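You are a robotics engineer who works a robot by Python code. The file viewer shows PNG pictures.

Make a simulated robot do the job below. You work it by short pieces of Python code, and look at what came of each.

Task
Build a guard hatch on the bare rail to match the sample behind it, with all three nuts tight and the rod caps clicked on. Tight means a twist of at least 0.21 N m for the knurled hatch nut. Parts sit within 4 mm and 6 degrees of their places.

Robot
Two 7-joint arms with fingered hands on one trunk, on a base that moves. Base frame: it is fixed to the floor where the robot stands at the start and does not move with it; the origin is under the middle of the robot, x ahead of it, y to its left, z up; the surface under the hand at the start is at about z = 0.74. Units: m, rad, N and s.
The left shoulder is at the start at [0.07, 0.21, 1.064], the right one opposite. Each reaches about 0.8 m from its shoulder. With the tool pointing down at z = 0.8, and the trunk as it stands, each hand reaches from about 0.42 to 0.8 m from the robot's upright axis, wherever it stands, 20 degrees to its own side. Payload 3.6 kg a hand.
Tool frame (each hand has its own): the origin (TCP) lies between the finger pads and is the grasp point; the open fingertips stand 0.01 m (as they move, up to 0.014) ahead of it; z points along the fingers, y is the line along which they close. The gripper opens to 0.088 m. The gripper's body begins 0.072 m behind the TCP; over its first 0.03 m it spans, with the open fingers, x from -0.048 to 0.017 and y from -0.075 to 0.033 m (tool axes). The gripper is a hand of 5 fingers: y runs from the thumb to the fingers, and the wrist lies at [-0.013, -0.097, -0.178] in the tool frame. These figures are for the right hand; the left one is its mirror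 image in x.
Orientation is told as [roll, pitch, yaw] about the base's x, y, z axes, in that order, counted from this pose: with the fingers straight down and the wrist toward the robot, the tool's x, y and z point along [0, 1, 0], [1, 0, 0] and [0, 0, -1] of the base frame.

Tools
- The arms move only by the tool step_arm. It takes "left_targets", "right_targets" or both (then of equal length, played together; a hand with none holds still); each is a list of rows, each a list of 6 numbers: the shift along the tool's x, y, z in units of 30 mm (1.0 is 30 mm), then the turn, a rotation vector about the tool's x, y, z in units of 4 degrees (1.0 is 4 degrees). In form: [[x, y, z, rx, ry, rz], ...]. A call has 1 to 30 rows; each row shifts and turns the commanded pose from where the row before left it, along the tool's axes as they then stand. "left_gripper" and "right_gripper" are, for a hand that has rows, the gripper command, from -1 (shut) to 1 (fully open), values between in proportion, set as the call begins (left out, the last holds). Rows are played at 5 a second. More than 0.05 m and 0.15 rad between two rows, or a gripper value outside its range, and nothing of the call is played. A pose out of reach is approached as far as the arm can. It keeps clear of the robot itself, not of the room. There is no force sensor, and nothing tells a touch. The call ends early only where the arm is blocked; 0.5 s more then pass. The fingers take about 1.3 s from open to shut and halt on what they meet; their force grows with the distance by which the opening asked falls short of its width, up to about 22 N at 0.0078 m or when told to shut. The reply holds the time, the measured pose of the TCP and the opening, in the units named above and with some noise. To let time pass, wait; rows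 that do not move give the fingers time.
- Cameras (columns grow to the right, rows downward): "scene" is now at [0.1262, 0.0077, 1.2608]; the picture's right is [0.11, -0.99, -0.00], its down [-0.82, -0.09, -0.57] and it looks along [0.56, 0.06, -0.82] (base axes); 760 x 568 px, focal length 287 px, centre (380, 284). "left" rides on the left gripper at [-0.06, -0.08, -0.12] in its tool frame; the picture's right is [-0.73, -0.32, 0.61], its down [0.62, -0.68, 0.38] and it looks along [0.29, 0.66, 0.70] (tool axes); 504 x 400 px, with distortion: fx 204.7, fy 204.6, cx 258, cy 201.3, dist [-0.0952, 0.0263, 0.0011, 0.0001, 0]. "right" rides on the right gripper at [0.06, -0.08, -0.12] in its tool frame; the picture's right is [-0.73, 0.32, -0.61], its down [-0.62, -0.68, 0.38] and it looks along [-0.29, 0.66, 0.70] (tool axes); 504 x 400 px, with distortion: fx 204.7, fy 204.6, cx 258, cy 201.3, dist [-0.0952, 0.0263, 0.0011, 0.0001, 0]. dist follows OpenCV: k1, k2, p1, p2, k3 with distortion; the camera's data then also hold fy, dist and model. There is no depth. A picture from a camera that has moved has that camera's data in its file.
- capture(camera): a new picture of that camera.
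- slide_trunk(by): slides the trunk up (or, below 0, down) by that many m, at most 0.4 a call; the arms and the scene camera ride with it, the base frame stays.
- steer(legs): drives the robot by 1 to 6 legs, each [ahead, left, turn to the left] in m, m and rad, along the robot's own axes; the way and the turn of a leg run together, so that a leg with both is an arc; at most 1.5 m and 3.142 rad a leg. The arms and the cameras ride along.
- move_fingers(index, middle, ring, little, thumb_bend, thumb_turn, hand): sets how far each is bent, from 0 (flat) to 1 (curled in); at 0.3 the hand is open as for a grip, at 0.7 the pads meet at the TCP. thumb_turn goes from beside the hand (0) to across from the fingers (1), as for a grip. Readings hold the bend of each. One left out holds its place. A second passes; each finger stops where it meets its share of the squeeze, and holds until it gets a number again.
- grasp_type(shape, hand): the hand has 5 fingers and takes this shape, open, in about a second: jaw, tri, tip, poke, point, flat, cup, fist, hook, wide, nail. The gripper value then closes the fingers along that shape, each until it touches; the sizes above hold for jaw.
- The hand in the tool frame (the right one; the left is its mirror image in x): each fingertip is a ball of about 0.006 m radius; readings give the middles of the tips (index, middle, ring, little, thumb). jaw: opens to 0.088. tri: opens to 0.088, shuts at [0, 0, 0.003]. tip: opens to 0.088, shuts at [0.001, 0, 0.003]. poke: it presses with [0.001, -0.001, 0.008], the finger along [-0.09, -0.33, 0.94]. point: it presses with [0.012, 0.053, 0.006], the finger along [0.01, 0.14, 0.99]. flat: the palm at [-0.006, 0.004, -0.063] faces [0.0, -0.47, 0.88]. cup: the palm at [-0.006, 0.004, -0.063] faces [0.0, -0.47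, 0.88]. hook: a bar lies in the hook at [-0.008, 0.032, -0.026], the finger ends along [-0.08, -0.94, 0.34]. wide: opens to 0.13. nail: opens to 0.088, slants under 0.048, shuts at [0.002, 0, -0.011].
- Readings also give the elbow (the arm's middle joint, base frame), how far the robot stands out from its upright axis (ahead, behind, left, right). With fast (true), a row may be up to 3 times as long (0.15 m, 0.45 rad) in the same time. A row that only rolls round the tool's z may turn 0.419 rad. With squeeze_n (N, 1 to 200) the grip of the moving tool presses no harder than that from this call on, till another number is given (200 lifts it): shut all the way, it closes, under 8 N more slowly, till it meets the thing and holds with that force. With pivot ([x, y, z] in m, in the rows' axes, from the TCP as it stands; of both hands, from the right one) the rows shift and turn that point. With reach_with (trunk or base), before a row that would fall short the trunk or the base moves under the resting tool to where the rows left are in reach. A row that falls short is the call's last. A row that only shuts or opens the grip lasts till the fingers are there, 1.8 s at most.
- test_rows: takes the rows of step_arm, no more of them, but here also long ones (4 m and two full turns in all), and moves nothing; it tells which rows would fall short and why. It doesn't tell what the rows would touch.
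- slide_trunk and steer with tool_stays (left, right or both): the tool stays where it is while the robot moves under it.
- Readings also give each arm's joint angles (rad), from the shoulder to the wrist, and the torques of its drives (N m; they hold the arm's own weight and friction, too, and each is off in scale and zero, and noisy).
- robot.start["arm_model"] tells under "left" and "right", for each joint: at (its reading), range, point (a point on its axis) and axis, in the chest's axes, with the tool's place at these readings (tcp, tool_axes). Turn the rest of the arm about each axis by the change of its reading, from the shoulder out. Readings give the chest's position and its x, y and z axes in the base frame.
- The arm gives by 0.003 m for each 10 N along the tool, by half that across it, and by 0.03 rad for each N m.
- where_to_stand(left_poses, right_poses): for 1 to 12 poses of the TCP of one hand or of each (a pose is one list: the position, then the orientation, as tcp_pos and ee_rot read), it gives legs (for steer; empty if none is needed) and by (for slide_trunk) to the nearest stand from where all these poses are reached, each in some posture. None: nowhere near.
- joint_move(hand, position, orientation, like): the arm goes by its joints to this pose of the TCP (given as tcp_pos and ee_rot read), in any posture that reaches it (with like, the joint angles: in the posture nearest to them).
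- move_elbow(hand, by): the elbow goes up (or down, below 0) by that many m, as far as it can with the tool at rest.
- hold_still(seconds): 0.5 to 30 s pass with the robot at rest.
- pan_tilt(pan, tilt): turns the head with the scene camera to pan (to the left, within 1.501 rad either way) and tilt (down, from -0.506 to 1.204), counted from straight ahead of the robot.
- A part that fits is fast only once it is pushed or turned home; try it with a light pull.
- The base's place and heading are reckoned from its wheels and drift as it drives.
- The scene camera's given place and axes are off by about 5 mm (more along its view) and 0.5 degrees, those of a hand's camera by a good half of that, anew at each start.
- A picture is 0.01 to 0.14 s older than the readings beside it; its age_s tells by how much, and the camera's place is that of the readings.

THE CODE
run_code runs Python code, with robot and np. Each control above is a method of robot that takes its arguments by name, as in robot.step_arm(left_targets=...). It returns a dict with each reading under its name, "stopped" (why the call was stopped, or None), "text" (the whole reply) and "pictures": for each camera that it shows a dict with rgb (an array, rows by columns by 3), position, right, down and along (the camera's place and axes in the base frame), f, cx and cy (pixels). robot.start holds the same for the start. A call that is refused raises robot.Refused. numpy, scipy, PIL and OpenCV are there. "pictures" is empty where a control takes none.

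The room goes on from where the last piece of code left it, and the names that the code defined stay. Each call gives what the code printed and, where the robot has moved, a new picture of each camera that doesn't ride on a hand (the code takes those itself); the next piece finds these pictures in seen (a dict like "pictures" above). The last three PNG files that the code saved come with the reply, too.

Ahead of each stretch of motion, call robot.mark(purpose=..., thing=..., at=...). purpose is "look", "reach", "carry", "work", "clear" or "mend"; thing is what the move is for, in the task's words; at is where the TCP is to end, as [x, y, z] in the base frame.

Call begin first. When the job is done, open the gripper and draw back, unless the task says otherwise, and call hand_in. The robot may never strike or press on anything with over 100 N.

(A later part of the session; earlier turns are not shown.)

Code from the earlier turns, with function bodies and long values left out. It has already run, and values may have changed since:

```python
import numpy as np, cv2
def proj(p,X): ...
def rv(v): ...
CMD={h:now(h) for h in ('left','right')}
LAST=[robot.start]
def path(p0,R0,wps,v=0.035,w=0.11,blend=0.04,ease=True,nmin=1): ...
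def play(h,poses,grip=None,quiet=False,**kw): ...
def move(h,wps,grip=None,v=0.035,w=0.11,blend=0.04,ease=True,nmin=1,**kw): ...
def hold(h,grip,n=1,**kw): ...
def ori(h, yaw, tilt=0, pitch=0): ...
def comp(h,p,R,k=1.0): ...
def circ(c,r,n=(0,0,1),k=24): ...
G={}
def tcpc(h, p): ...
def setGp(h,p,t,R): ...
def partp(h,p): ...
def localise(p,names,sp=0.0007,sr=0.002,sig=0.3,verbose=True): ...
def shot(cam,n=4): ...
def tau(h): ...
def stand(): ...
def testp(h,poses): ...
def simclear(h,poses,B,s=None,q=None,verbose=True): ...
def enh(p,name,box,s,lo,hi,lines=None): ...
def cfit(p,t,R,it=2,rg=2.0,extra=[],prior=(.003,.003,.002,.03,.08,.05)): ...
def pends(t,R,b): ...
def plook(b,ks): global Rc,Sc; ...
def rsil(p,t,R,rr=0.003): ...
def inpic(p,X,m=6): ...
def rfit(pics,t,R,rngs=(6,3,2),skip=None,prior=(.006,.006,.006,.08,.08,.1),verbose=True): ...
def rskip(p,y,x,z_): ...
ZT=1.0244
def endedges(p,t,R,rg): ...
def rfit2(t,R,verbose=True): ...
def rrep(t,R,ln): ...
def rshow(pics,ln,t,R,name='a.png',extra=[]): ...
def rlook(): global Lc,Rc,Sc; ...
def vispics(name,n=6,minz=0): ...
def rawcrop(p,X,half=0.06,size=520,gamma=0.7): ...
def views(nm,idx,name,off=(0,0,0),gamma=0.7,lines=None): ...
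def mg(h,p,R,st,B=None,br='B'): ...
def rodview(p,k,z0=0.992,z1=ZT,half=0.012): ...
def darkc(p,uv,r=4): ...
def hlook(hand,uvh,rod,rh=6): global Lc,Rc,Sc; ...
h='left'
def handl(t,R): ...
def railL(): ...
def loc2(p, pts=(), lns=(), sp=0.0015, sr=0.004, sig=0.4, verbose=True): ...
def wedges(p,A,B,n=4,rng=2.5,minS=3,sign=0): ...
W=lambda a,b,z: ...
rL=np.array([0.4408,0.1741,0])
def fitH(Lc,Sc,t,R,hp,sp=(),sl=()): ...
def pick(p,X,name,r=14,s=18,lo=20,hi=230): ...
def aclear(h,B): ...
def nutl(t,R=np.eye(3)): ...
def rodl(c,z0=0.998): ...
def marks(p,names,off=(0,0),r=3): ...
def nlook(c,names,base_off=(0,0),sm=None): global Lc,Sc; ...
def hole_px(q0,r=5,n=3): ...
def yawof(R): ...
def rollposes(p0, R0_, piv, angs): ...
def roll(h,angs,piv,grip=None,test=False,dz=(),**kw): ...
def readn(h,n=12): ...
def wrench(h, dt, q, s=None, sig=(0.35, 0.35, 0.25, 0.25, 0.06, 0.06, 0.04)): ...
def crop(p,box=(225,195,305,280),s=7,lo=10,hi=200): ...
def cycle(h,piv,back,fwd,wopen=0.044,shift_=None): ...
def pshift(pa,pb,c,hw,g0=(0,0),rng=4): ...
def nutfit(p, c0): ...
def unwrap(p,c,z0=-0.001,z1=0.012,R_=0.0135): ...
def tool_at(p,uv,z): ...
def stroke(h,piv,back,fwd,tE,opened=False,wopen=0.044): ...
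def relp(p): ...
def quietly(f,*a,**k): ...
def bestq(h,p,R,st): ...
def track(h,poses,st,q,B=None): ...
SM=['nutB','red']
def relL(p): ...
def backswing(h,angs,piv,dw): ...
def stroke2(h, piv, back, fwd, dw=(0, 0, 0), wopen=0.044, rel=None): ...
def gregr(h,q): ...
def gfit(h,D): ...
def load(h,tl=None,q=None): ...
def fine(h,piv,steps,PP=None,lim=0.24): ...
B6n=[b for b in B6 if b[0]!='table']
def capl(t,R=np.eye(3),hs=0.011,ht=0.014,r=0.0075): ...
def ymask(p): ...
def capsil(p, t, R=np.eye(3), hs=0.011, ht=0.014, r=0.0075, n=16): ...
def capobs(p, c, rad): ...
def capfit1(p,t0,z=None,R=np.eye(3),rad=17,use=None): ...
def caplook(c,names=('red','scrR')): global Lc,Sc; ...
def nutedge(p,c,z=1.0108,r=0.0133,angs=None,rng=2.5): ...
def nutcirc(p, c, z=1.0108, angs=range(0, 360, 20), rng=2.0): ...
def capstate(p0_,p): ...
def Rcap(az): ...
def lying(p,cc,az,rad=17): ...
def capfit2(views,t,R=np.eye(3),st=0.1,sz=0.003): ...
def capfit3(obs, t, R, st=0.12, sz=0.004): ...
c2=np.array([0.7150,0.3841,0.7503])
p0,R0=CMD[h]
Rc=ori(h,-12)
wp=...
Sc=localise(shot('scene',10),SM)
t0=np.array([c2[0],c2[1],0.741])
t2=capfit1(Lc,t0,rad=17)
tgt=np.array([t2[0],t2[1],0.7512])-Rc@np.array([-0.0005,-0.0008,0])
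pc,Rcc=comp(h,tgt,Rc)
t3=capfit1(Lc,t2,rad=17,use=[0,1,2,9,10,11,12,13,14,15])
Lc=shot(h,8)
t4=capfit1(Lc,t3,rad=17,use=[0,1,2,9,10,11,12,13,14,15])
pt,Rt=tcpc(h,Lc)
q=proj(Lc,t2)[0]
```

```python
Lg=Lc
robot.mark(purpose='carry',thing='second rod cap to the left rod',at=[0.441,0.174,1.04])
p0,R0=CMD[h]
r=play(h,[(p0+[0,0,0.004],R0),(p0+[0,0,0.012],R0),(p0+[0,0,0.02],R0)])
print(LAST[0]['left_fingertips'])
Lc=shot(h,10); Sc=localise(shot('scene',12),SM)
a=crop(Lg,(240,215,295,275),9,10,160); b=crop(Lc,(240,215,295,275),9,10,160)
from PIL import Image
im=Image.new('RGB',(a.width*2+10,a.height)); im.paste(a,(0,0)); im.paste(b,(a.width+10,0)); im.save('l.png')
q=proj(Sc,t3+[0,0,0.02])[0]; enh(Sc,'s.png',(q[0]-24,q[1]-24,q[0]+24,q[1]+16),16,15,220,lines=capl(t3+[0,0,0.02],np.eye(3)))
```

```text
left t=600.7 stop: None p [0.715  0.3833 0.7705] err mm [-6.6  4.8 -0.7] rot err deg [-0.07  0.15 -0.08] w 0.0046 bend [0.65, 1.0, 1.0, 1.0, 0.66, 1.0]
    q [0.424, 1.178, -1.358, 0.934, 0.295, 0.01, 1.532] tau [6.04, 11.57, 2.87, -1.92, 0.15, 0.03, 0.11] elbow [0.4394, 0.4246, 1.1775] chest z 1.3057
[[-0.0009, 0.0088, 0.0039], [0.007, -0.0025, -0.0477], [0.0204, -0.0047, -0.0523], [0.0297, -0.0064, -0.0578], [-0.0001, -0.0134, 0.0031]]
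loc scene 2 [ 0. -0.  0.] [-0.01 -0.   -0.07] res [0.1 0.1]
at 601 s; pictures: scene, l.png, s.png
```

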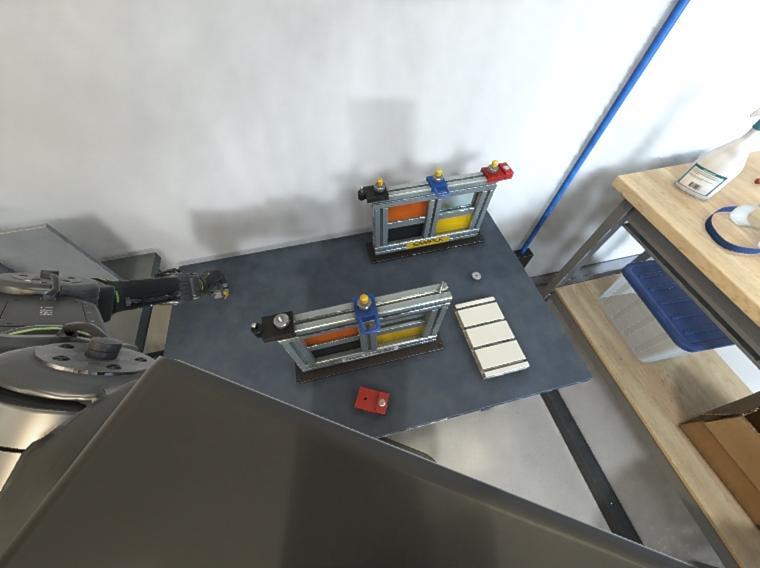

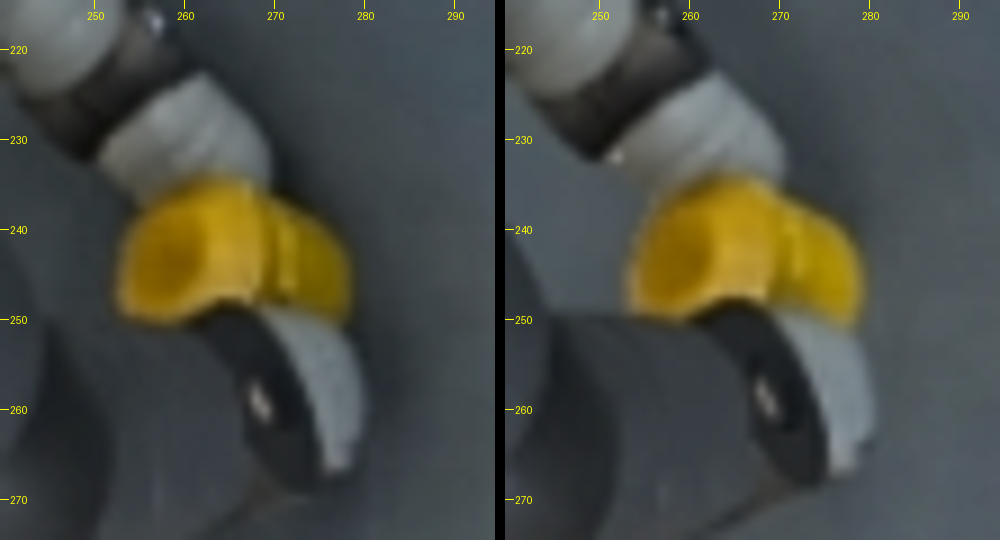

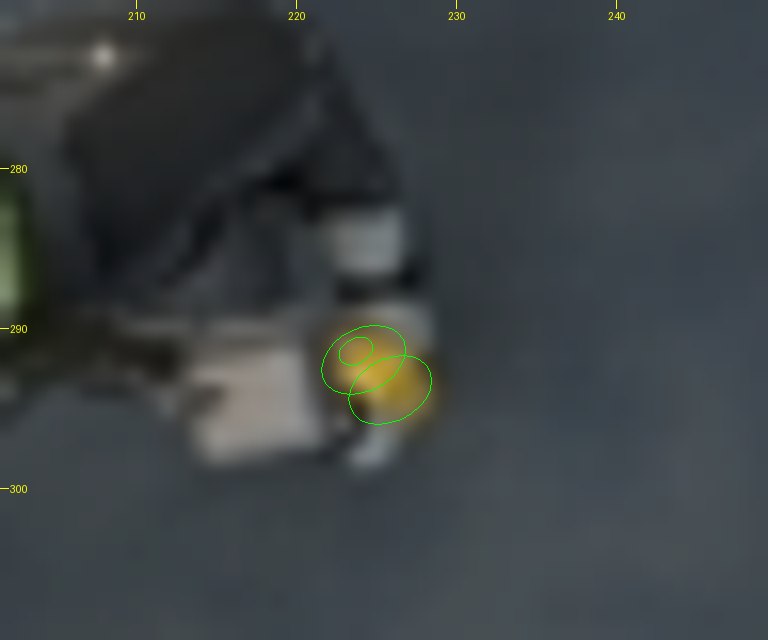

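```python
pt,Rt=tcpc(h,Lc)
tg=pt+Rt@np.array([0.0003,-0.002,0.0106])
o=capobs(Lc,proj(Lc,tg+[0,0,0.007])[0],17)[0]; print(np.round(o,1))
tc,Rcp=capfit2([(Lc,proj(Lc,tg+[0,0,0.007])[0],17,[0,8,9,10,11,12,13,14,15],1.0)],tg,st=0.06,sz=0.002)
print(np.round(Rt.T@(tc-pt)*1000,1))
q=proj(Lc,tg)[0]; enh(Lc,'l.png',(245,225,290,262),20,10,190,lines=capl(tc,Rcp))
p0,R0=CMD[h]
for yl in (-115,-130,-140):
  for tl in (0,):
    Rl_=ori(h,yl,tl); pl=rL+[0.006,-0.004,1.041]
    ps2=path(p0,R0,[(p0+[0,0,0.06],R0),(np.array([0.62,0.32,1.02]),ori(h,(-12+yl)/2)),(pl+[0.015,0.01,0.035],Rl_),(pl,Rl_)],v=0.035,w=0.11)
    print(yl,len(ps2),testp(h,ps2+[(pl-[0,0,0.015],Rl_)])); q=simclear(h,ps2,B6n)
```

```text
[ 279.   352.5  373.2  337.3  250.3  132.5   -4.1 -139.6 -253.5 -327.6 -349.7 -317.1 -234.2 -114.7   25.7  164.2]
cap [0.7125 0.3834 0.7605] axis [ 0.009 -0.025  1.   ] res [-0.  -0.3  0.   0.1  0.3 -0.1 -0.2  0.   0.   0.1  0.2  0.1]
[-0.4 -2.4 10. ]
-115 21 every row is in reach
[(0, 0.95, 144, 'palm/wall'), (0, 0.97, 145, 'palm/wall'), (0, 0.8, 151, 'palm/wall'), (0, 0.31, 143, 'cam/hinge'), (0, 0.06, 135, 'cam/hinge'), (0, 0.22, 131, 'cam/hinge'), (0, 0.37, 133, 'cam/hinge'), (0, 0.48, 139, 'cam/hinge'), (0, 0.57, 149, 'cam/hinge'), (0, 0.65, 161, 'cam/hinge'), (0, 0.65, 158, 'palm/hinge'), (0, 0.61, 142, 'palm/hinge'), (0, 0.55, 125, 'palm/hinge'), (0, 0.48, 112, 'palm/hinge'), (0, 0.42, 102, 'palm/hinge'), (0, 0.36, 97, 'palm/hinge'), (0, 0.3, 95, 'palm/hinge'), (0, 0.25, 96, 'palm/hinge'), (0, 0.2, 91, 'palm/rodL'), (0, 0.17, 70, 'palm/rodL'), (0, 0.17, 59, 'palm/rodL')] 
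 q [ 1.25  1.77 -1.63  2.34 -1.21  0.86  2.07]
-130 23 every row is in reach
[(0, 0.95, 144, 'palm/wall'), (0, 0.97, 145, 'palm/wall'), (0, 0.8, 151, 'palm/wall'), (0, 0.39, 146, 'cam/hinge'), (0, 0.03, 140, 'cam/hinge'), (0, 0.15, 136, 'cam/hinge'), (0, 0.31, 137, 'cam/hinge'), (0, 0.44, 142, 'cam/hinge'), (0, 0.53, 150, 'cam/hinge'), (0, 0.61, 161, 'cam/hinge'), (0, 0.68, 170, 'palm/hinge'), (0, 0.62, 159, 'palm/hinge'), (0, 0.57, 144, 'palm/hinge'), (0, 0.53, 129, 'palm/hinge'), (0, 0.49, 116, 'palm/hinge'), (0, 0.45, 105, 'palm/hinge'), (0, 0.41, 99, 'palm/hinge'), (0, 0.38, 96, 'palm/hinge'), (0, 0.34, 95, 'palm/hinge'), (0, 0.31, 95, 'palm/rodL'), (0, 0.27, 91, 'palm/rodL'), (0, 0.24, 70, 'palm/rodL'), (0, 0.24, 58, 'palm/rodL')] 
 q [ 1.2   1.68 -1.55  2.27 -1.12  1.01  1.84]
-140 25 every row is in reach
[(0, 0.95, 144, 'palm/wall'), (0, 0.97, 145, 'palm/wall'), (0, 0.81, 150, 'palm/wall'), (0, 0.48, 148, 'cam/hinge'), (0, 0.03, 143, 'cam/hinge'), (0, 0.03, 139, 'cam/hinge'), (0, 0.2, 140, 'cam/hinge'), (0, 0.35, 143, 'cam/hinge'), (0, 0.46, 150, 'cam/hinge'), (0, 0.55, 159, 'cam/hinge'), (0, 0.62, 169, 'cam/hinge'), (0, 0.64, 169, 'palm/hinge'), (0, 0.56, 160, 'palm/hinge'), (0, 0.51, 146, 'palm/hinge'), (0, 0.47, 132, 'palm/hinge'), (0, 0.43, 119, 'palm/hinge'), (0, 0.39, 109, 'palm/hinge'), (0, 0.35, 101, 'palm/hinge'), (0, 0.31, 97, 'palm/hinge'), (0, 0.28, 95, 'palm/hinge'), (0, 0.24, 94, 'palm/hinge'), (0, 0.21, 94, 'palm/rodL'), (0, 0.18, 90, 'palm/rodL'), (0, 0.26, 69, 'palm/rodL'), (0, 0.28, 58, 'palm/rodL')] 
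 q [ 1.16  1.62 -1.5   2.23 -1.1   1.12  1.71]
at 601 s; pictures: scene, l.png
```

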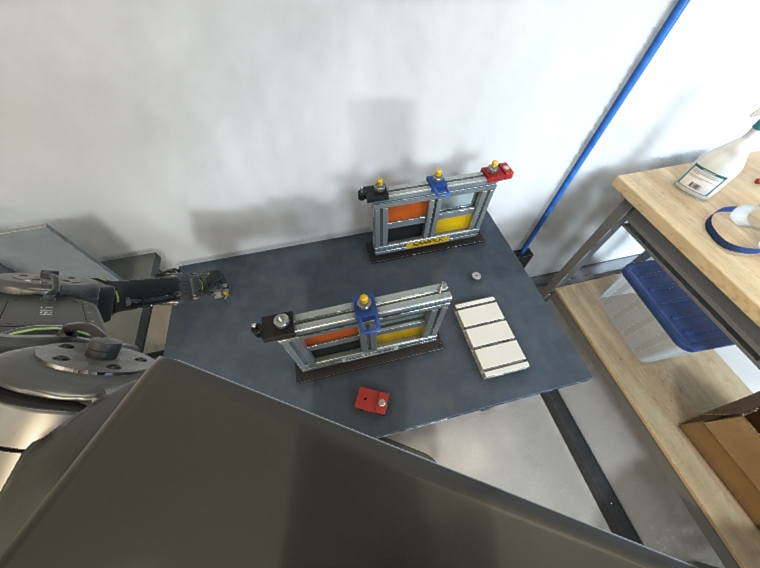

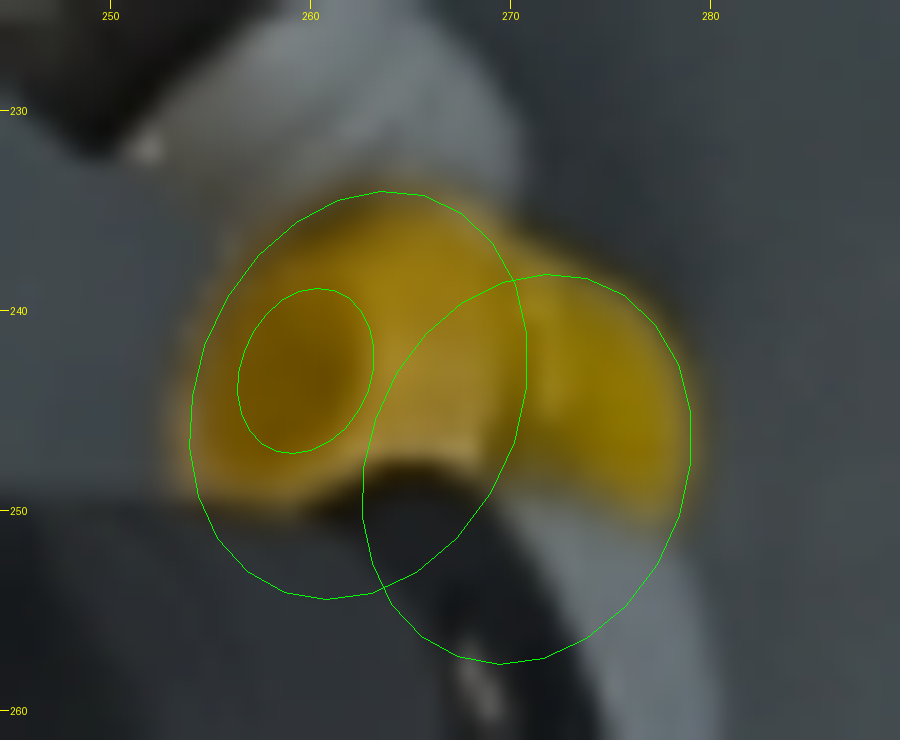

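```python
setGp(h,Lc,tc,np.eye(3)@rv([0.012,0.004,0]))
yl=-125; Rl_=ori(h,yl)
pl=rL+[0,0,1.0295]-Rl_@G[h][0]; pl=pl-np.array([-0.0065,0.004,0.001]); print(pl)
for y1,y2 in ((-20,-70),(-15,-60),(-30,-80)):
    ps2=path(p0,R0,[(p0+[0,0,0.06],R0),(np.array([0.66,0.35,0.93]),ori(h,y1)),(np.array([0.57,0.28,1.05]),ori(h,y2)),(pl+[0.012,0.008,0.033],Rl_),(pl,Rl_)],v=0.04,w=0.12)
    qq,M_,E_,C_=track(h,ps2,stand(),np.array(LAST[0][h+'_joint angles']),B6n); print(len(ps2),np.round(M_,2),np.round(C_.min()*1000),np.round(qq,2),testp(h,ps2))
```

```text
[0.4462 0.1679 1.0385]
22 [0.97 0.96 0.92 0.93 0.78 0.71 0.66 0.61 0.5  0.41 0.34 0.28 0.25 0.24 0.23 0.22 0.22 0.22 0.22 0.22 0.22 0.22] 56.0 [-0.39  2.24 -0.39  2.3  -0.16  0.48  1.04] every row is in reach
23 [0.97 0.96 0.95 0.92 0.76 0.67 0.61 0.55 0.5  0.46 0.37 0.31 0.28 0.26 0.25 0.24 0.24 0.23 0.23 0.23 0.24 0.22 0.22] 56.0 [-0.39  2.23 -0.39  2.3  -0.19  0.48  1.07] every row is in reach
21 [0.96 0.96 0.82 0.83 0.86 0.78 0.73 0.69 0.65 0.61 0.57 0.54 0.5  0.46 0.41 0.36 0.32 0.28 0.24 0.22 0.22] 56.0 [ 1.04  1.7  -1.42  2.3   2.01 -0.93 -1.24] every row is in reach
at 601 s; pictures: scene
```

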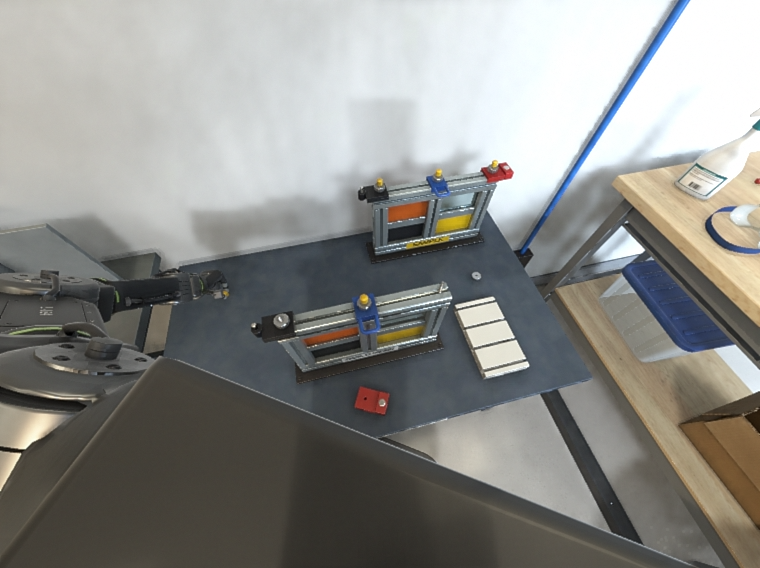

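```python
pl=pl+[0,0,0.002]
ps2=path(p0,R0,[(p0+[0,0,0.06],R0),(np.array([0.66,0.35,0.93]),ori(h,-30)),(np.array([0.57,0.28,1.05]),ori(h,-80)),(pl+[0.012,0.008,0.033],Rl_),(pl,Rl_)],v=0.035,w=0.11)
print(testp(h,ps2))
r=play(h,ps2)
print(LAST[0]['left_fingertips'])
t,R=caplook(rL,names=None)
Image.fromarray(Lc['rgb'].astype(np.uint8)).resize((1008,800)).save('f.png')
```

```text
every row is in reach
left t=605.8 stop: None p [0.4395 0.1725 1.0422] err mm [-6.7  4.5  1.7] rot err deg [ 0.04  0.06 -0.02] w 0.0042 bend [0.65, 1.0, 1.0, 1.0, 0.66, 1.0]
    q [1.084, 1.724, -1.478, 2.323, 1.997, -0.925, -1.241] tau [3.27, 4.21, 4.44, 0.17, 0.32, 0.17, 0.05] elbow [0.3923, 0.5019, 1.3191] chest z 1.3104
[[-0.0009, 0.0088, 0.0039], [0.007, -0.0025, -0.0477], [0.0215, -0.0038, -0.054], [0.0308, -0.005, -0.0585], [-0.0012, -0.0129, 0.0024]]
part [0.4406 0.1746 1.0322] [   0.63    0.17 -113.25]
[  -0.2    0.5 1032.2]
at 606 s; pictures: scene, l.png, s.png, f.png
```

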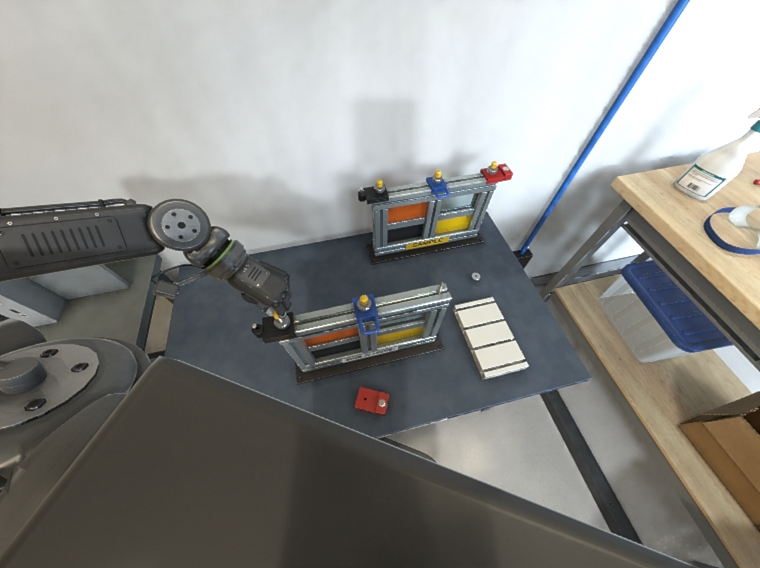

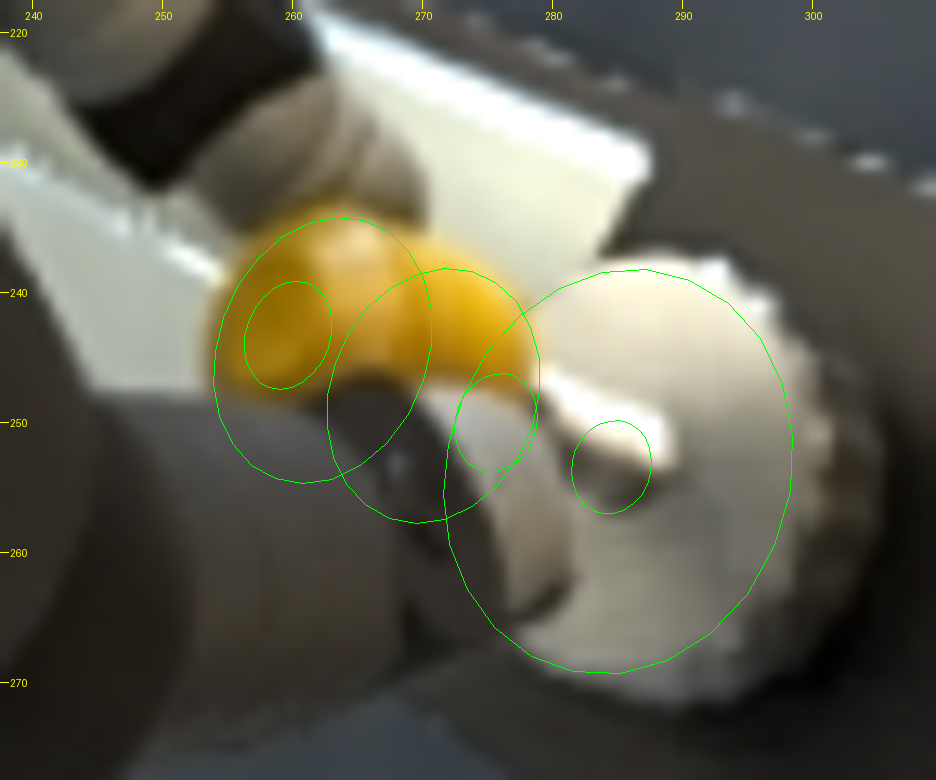

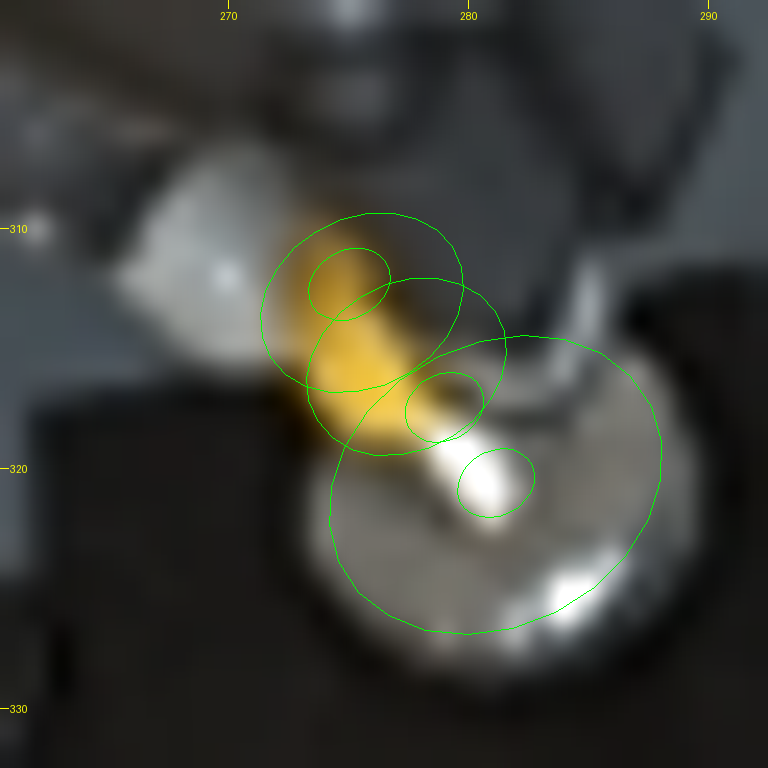

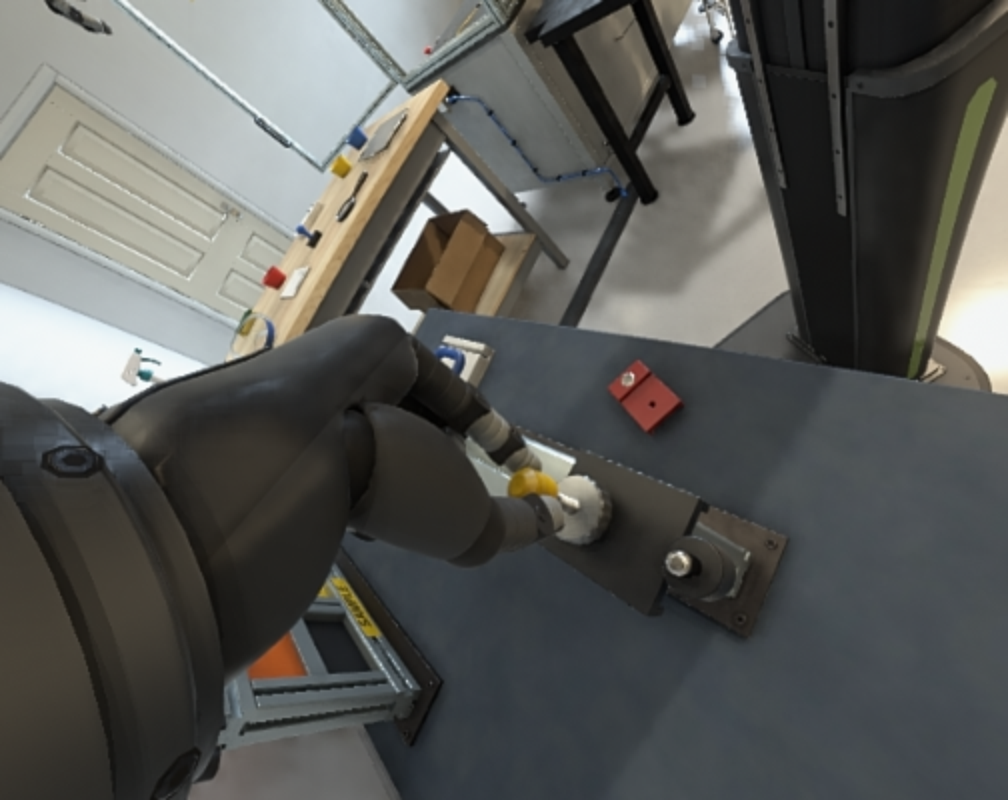

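```python
Lc=shot(h,12)
pts=marks(Lc,('red','scrL','scrL2'))
print(pts)
Lc=loc2(Lc,pts,sp=0.001,sr=0.002)
t,R=partp(h,Lc)
cc=proj(Lc,t+[0,0,0.007])[0]
print(np.round(capobs(Lc,cc,17)[0],1))
ln=capl(t,R)+[circ(rL+[0,0,ZT],0.003),circ(rL+[0,0,1.0108],0.003),circ(rL+[0,0,1.0108],0.0125)]
enh(Lc,'l.png',(248,226,310,276),16,10,250,lines=ln)
enh(Lc,'m.png',(248,226,310,276),16,10,250)
```

```text
red [325.  201.9] [ 0.7 -0.2]
scrL [384.  271.3] [1.4 0.8]
scrL2 [368.4 309.3] [ 1.1 -0. ]
[(array([0.3126, 0.056 , 0.7573]), array([325.7297, 201.6579])), (array([0.408 , 0.2052, 0.7523]), array([385.408 , 272.1689])), (array([0.4765, 0.2024, 0.7522]), array([369.5412, 309.3185]))]
loc2 left [ 0.2 -1.1  0.1] [-0.08 -0.02  0.03] res [ 0.1  0.2 -0.3 -0.6 -0.   0.3]
part [0.4409 0.1734 1.0325] [   0.68    0.1  -113.22]
[ 281.5  354.1  372.7  335.   248.   130.7   -5.7 -140.7 -253.7 -327.1 -347.2 -312.6 -230.4 -110.7   29.6  168. ]
at 606 s; pictures: l.png, m.png
```

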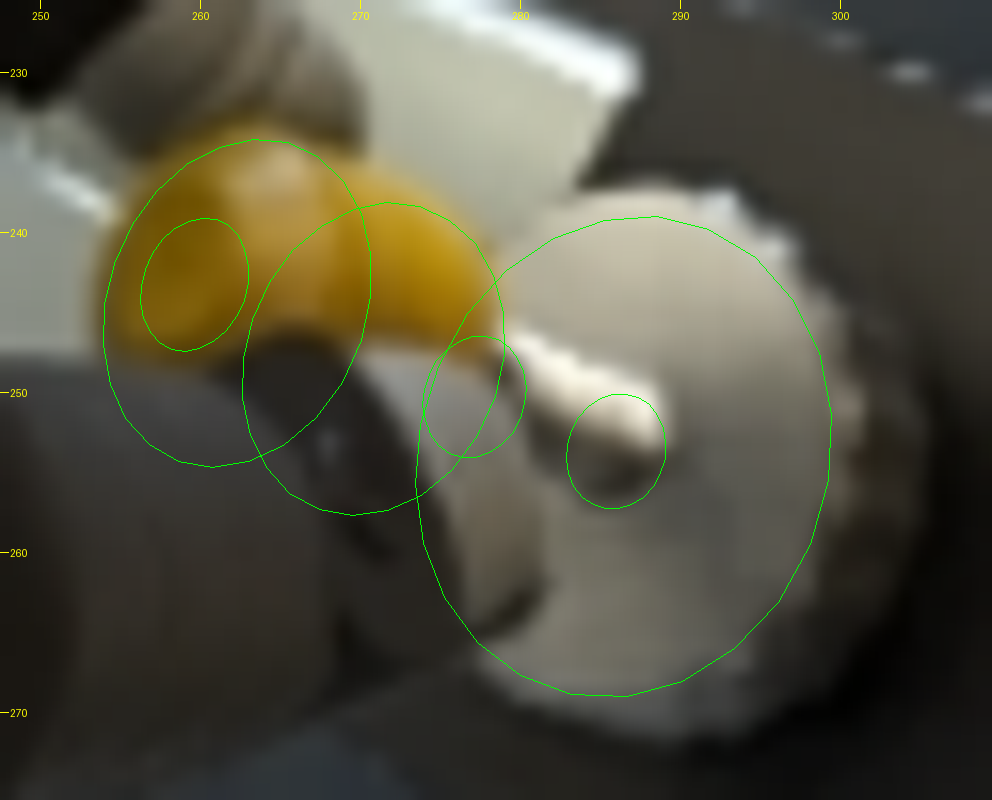

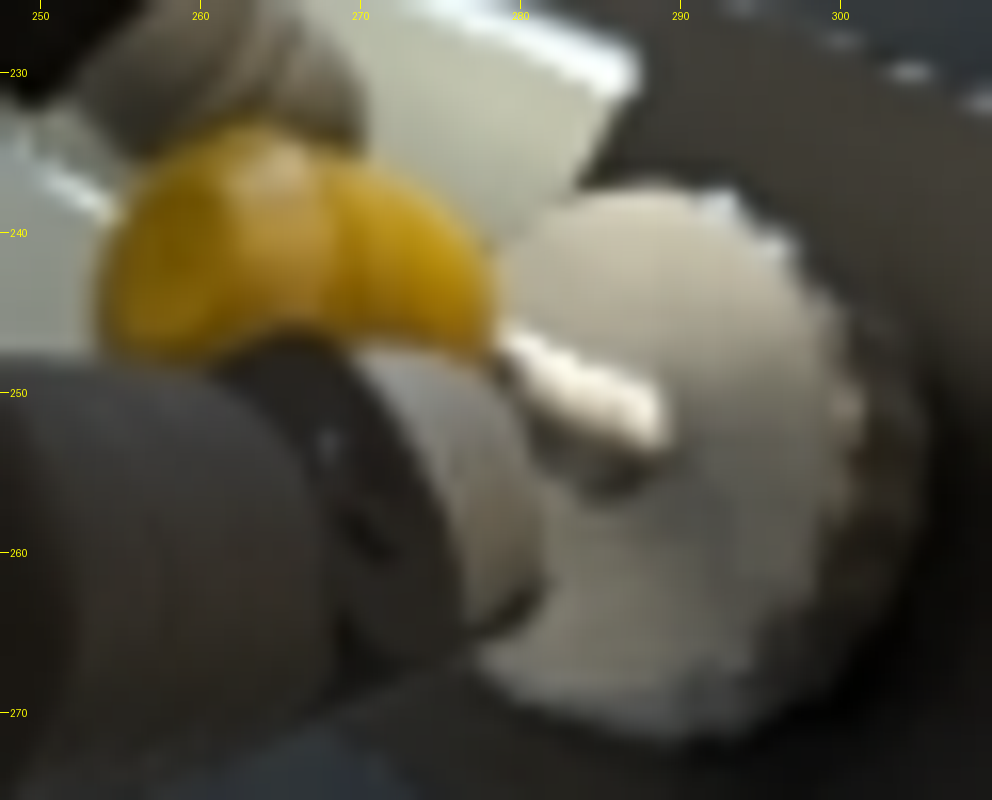

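```python
Lc=loc2(Lc,pts+[(rL+[0,0,1.0108],np.array([286.0,252.8]))]*2,sp=0.001,sr=0.002)
t,R=partp(h,Lc)
obs=[(Lc,180,(253.3,245)),(Lc,225,(256.4,236.8)),(Lc,270,(263.5,232.9)),(Lc,300,(272.3,236.6)),(Lc,330,(277,241.3)),(Lc,0,(278.6,245))]
tc,Rcp=capfit3(obs,t,R,st=0.08,sz=0.001)
pt,Rt=tcpc(h,Lc); print('off',np.round((tc-rL)*1000,1),'in tool',np.round(Rt.T@(tc-pt)*1000,1))
ln=capl(tc,Rcp)+[circ(rL+[0,0,ZT],0.003),circ(rL+[0,0,1.0108],0.003),circ(rL+[0,0,1.0108],0.013)]
enh(Lc,'l.png',(248,226,310,276),16,10,250,lines=ln)
Sc=localise(shot('scene',14),SM); q=proj(Sc,tc)[0]; enh(Sc,'s.png',(q[0]-12,q[1]-12,q[0]+16,q[1]+16),28,15,240,lines=ln)
```

```text
loc2 left [ 0.9 -0.8 -0.1] [-0.11  0.03  0.03] res [ 0.1  0.1 -0.3 -0.8 -0.   0.1 -0.   0.1 -0.   0.1]
part [0.4415 0.1736 1.0323] [   0.64    0.06 -113.22]
cap [0.441  0.1726 1.0323] axis [-0.046  0.025  0.999] res [-0.1  0.3 -0.2 -0.2  0.5 -0.2  0.  -0.1 -0.1]
off [   0.2   -1.5 1032.3] in tool [-0.2 -1.3 10. ]
loc scene 2 [ 0.  -0.1 -0. ] [-0.01  0.   -0.06] res [0.1 0.1]
at 606 s; pictures: l.png, s.png
```

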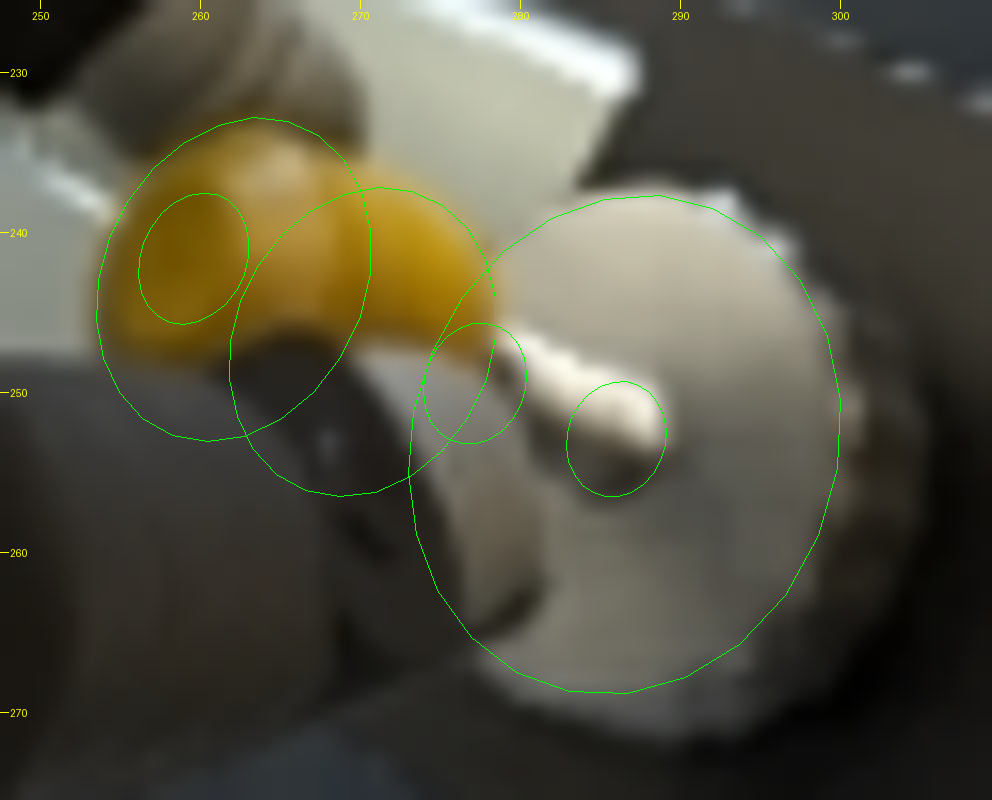

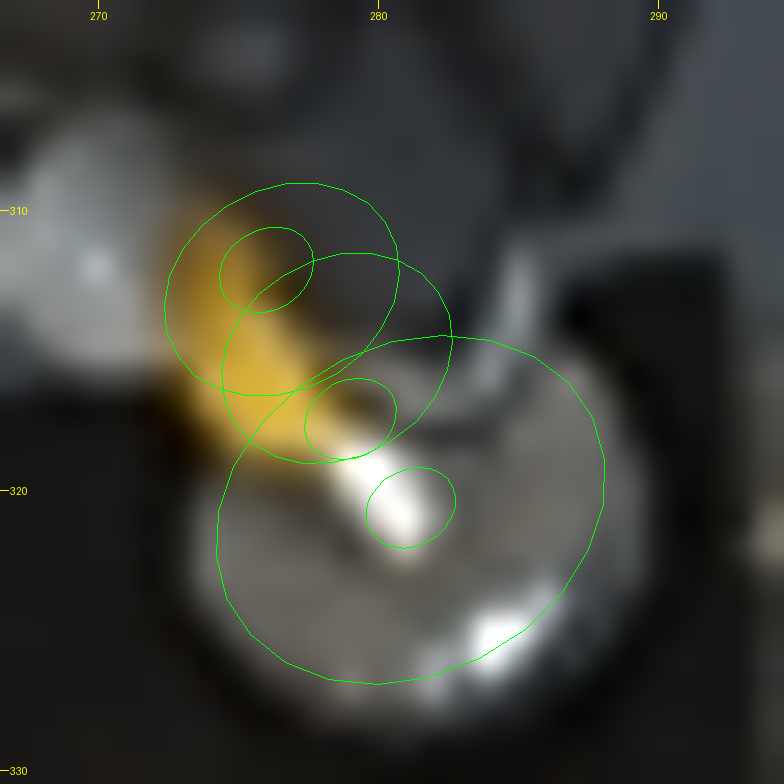

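```python
setGp(h,Lc,tc,Rcp)
p0,R0=CMD[h]; d=np.array([0,0.001,0])
r=play(h,[(p0+d+[0,0,-0.003],R0),(p0+d+[0,0,-0.006],R0)])
print(LAST[0]['left_fingertips'])
def look2(c,names,box=(248,226,310,276),base=None):
    global Lc,Sc,pts
    Lc=shot(h,12); pts=marks(Lc,names); Lc=loc2(Lc,pts,sp=0.001,sr=0.002)
    t,R=partp(h,Lc); print('off',np.round((t-c)*1000,1))
    ln=capl(t,R)+[circ(c+[0,0,ZT],0.003),circ(c+[0,0,1.0108],0.003),circ(c+[0,0,1.0108],0.013)]
    enh(Lc,'l.png',box,16,10,250,lines=ln)
    Sc=localise(shot('scene',14),SM,verbose=False); q=proj(Sc,t)[0]; enh(Sc,'s.png',(q[0]-12,q[1]-12,q[0]+16,q[1]+16),28,15,240,lines=ln); return t,R
t,R=look2(rL,('red','scrL','scrL2'))
```

```text
left t=606.6 stop: None p [0.4404 0.1716 1.0361] err mm [-5.8  2.7  1.6] rot err deg [ 0.02  0.1  -0.08] w 0.0042 bend [0.65, 1.0, 1.0, 1.0, 0.66, 1.0]
    q [1.073, 1.719, -1.491, 2.316, 1.99, -0.911, -1.251] tau [2.95, 4.39, 4.53, -0.01, 0.35, 0.16, 0.05] elbow [0.3955, 0.4969, 1.321] chest z 1.3104
[[-0.0009, 0.0088, 0.0039], [0.007, -0.0025, -0.0477], [0.0215, -0.0038, -0.054], [0.0308, -0.005, -0.0585], [-0.0012, -0.0129, 0.0024]]
red [324.4 200.6] [-0.1 -0. ]
scrL [384.2 270.7] [0.2 1.2]
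scrL2 [368.4 309.3] [0.6 0.2]
loc2 left [-0.3 -0.4 -0.1] [-0.02  0.01 -0.02] res [ 0.2  0.2  0.1 -0.8 -0.3  0.2]
part [0.4406 0.1723 1.026 ] [   2.98   -0.23 -113.33]
off [  -0.2   -1.8 1026. ]
at 607 s; pictures: scene, l.png, s.png
```

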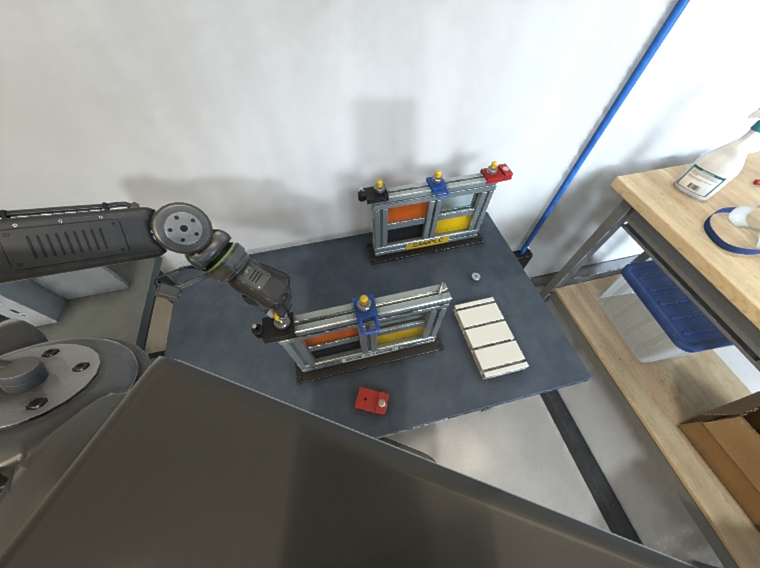

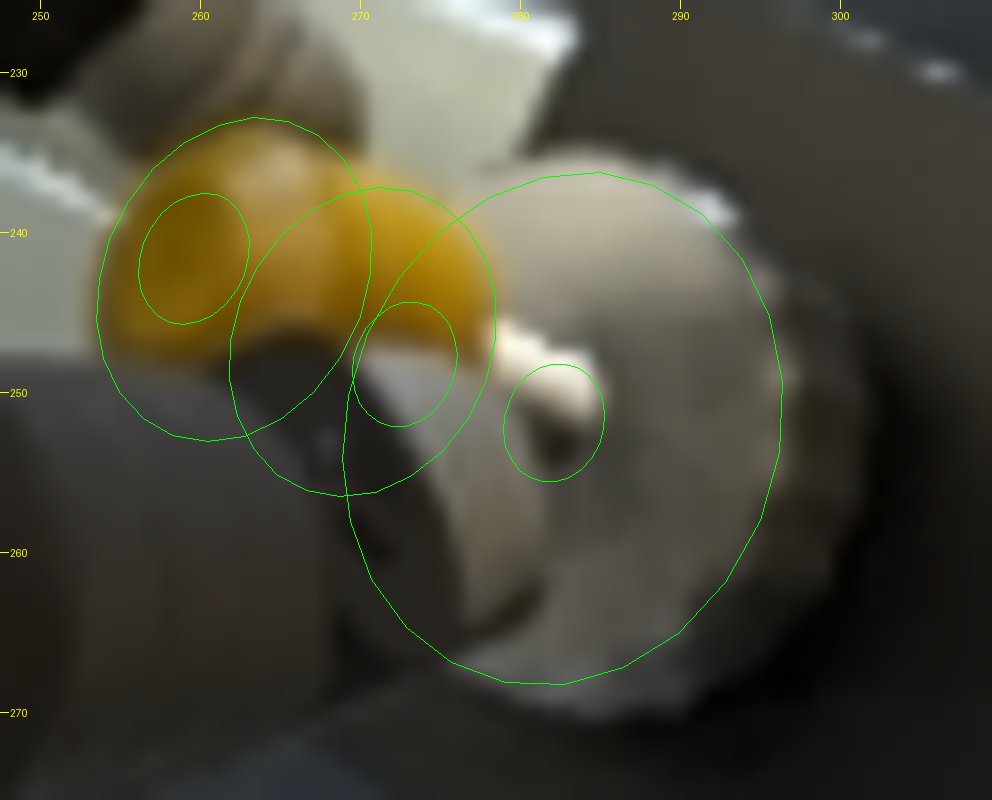

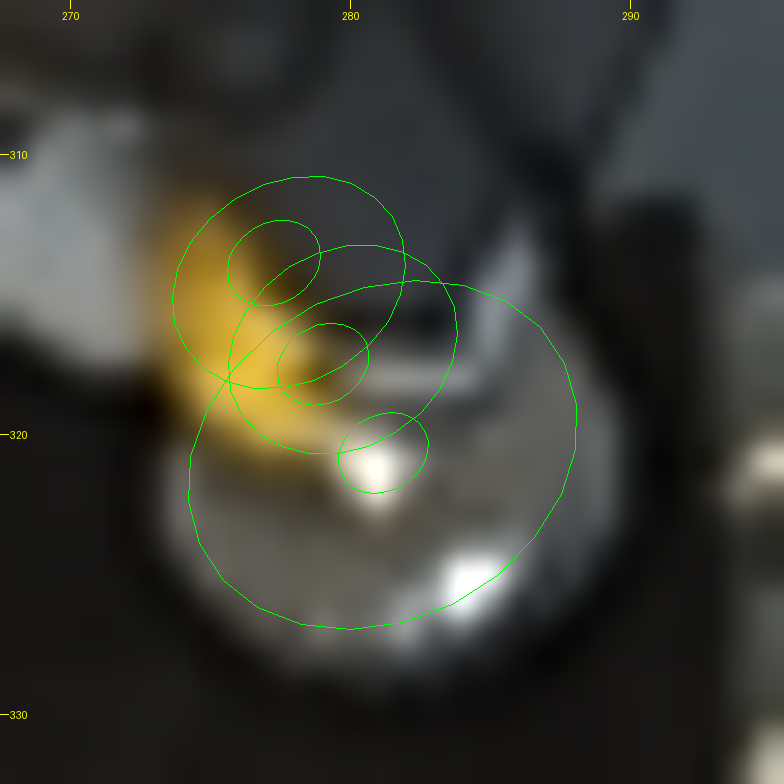

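```python
p0,R0=CMD[h]; d=np.array([-0.0003,0.0013,0]); t0=tau(h).copy()
r=play(h,[(p0+d,R0),(p0+d+[0,0,-0.0015],R0),(p0+d+[0,0,-0.003],R0)])
print(LAST[0]['left_fingertips'])
t,R=look2(rL,('red','scrL','scrL2'))
```

```text
left t=608.3 stop: None p [0.4394 0.1735 1.0322] err mm [-6.5  3.3  0.7] rot err deg [0.02 0.06 0.02] w 0.0055 bend [0.65, 1.0, 1.0, 1.0, 0.65, 1.0]
    q [1.065, 1.717, -1.497, 2.311, 1.986, -0.901, -1.26] tau [3.08, 4.44, 4.39, -0.3, 0.17, 0.09, 0.05] elbow [0.3955, 0.4969, 1.321] chest z 1.3104
[[-0.0009, 0.0088, 0.0039], [0.007, -0.0025, -0.0477], [0.0215, -0.0038, -0.054], [0.0308, -0.005, -0.0585], [-0.0021, -0.0135, 0.0031]]
red [322.9 200. ] [ 0.4 -0.1]
scrL [382.5 270.4] [1.  0.6]
scrL2 [366.5 309.2] [ 1.  -0.6]
loc2 left [ 0.3 -0.7  0.2] [-0.06 -0.04 -0.01] res [ 0.2  0.  -0.2 -0.6 -0.2  0.6]
part [0.4404 0.1739 1.0225] [   3.07   -0.23 -113.21]
off [  -0.4   -0.2 1022.5]
at 608 s; pictures: scene, l.png, s.png
```

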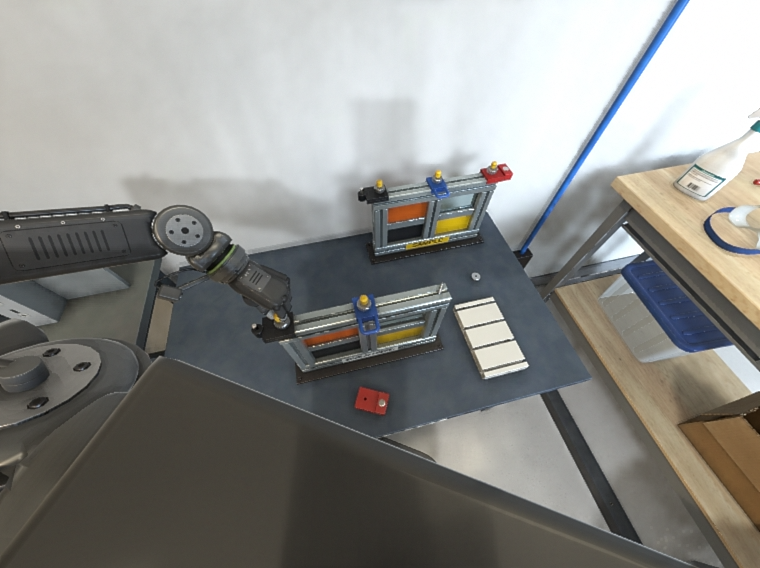

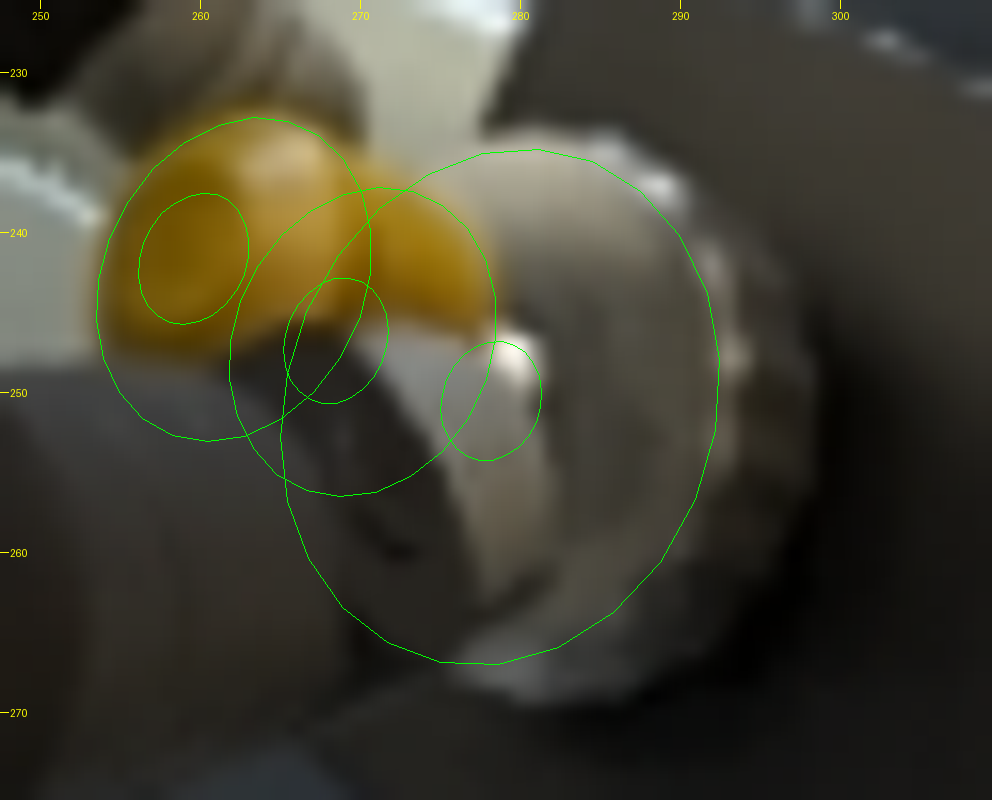

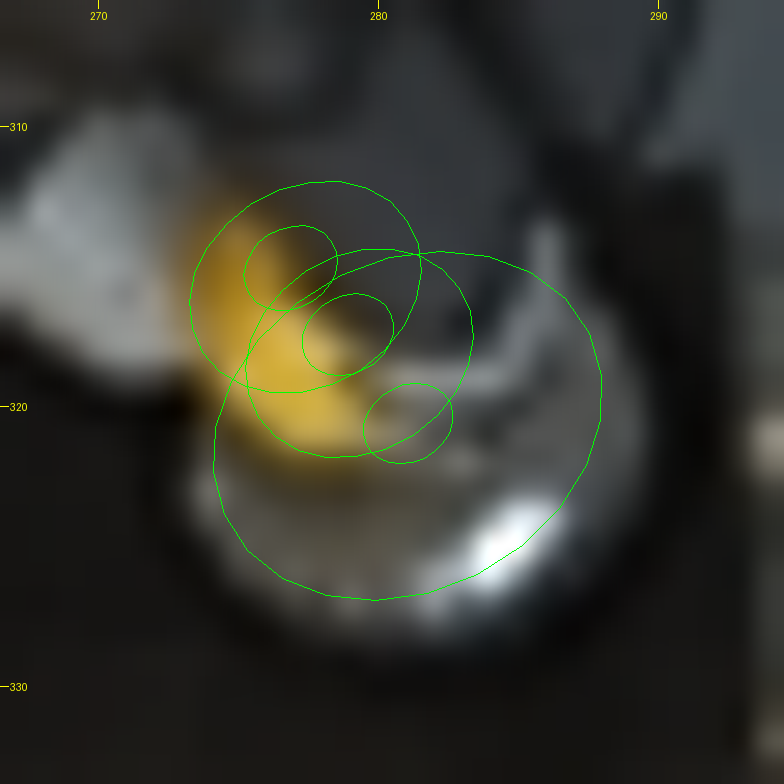

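```python
p0,R0=CMD[h]
r=play(h,[(p0+[0,0,-0.002],R0),(p0+[0,0,-0.0038],R0)])
print(LAST[0]['left_fingertips'])
t,R=look2(rL,('red','scrL','scrL2'))
```

```text
left t=609.1 stop: None p [0.4404 0.1735 1.0272] err mm [-5.6  3.3 -0.5] rot err deg [0.05 0.14 0.03] w 0.0053 bend [0.65, 1.0, 1.0, 1.0, 0.65, 1.0]
    q [1.058, 1.714, -1.504, 2.306, 1.981, -0.892, -1.267] tau [3.29, 4.94, 4.53, -0.41, 0.08, 0.03, 0.06] elbow [0.3984, 0.5002, 1.3184] chest z 1.3104
[[-0.0009, 0.0088, 0.0039], [0.007, -0.0025, -0.0477], [0.0215, -0.0038, -0.054], [0.0308, -0.005, -0.0585], [-0.0021, -0.0127, 0.003]]
red [322.1 198.9] [0.4 0.4]
scrL [382.1 269.7] [0.9 1.3]
scrL2 [365.9 308.8] [ 0.6 -0.6]
loc2 left [-0.1 -0.6  0.5] [-0.06  0.01  0.01] res [ 0.1 -0.1 -0.3 -1.   0.   1. ]
part [0.4408 0.174  1.0178] [   2.95   -0.25 -113.19]
off [   0.    -0.1 1017.8]
at 609 s; pictures: scene, l.png, s.png
```

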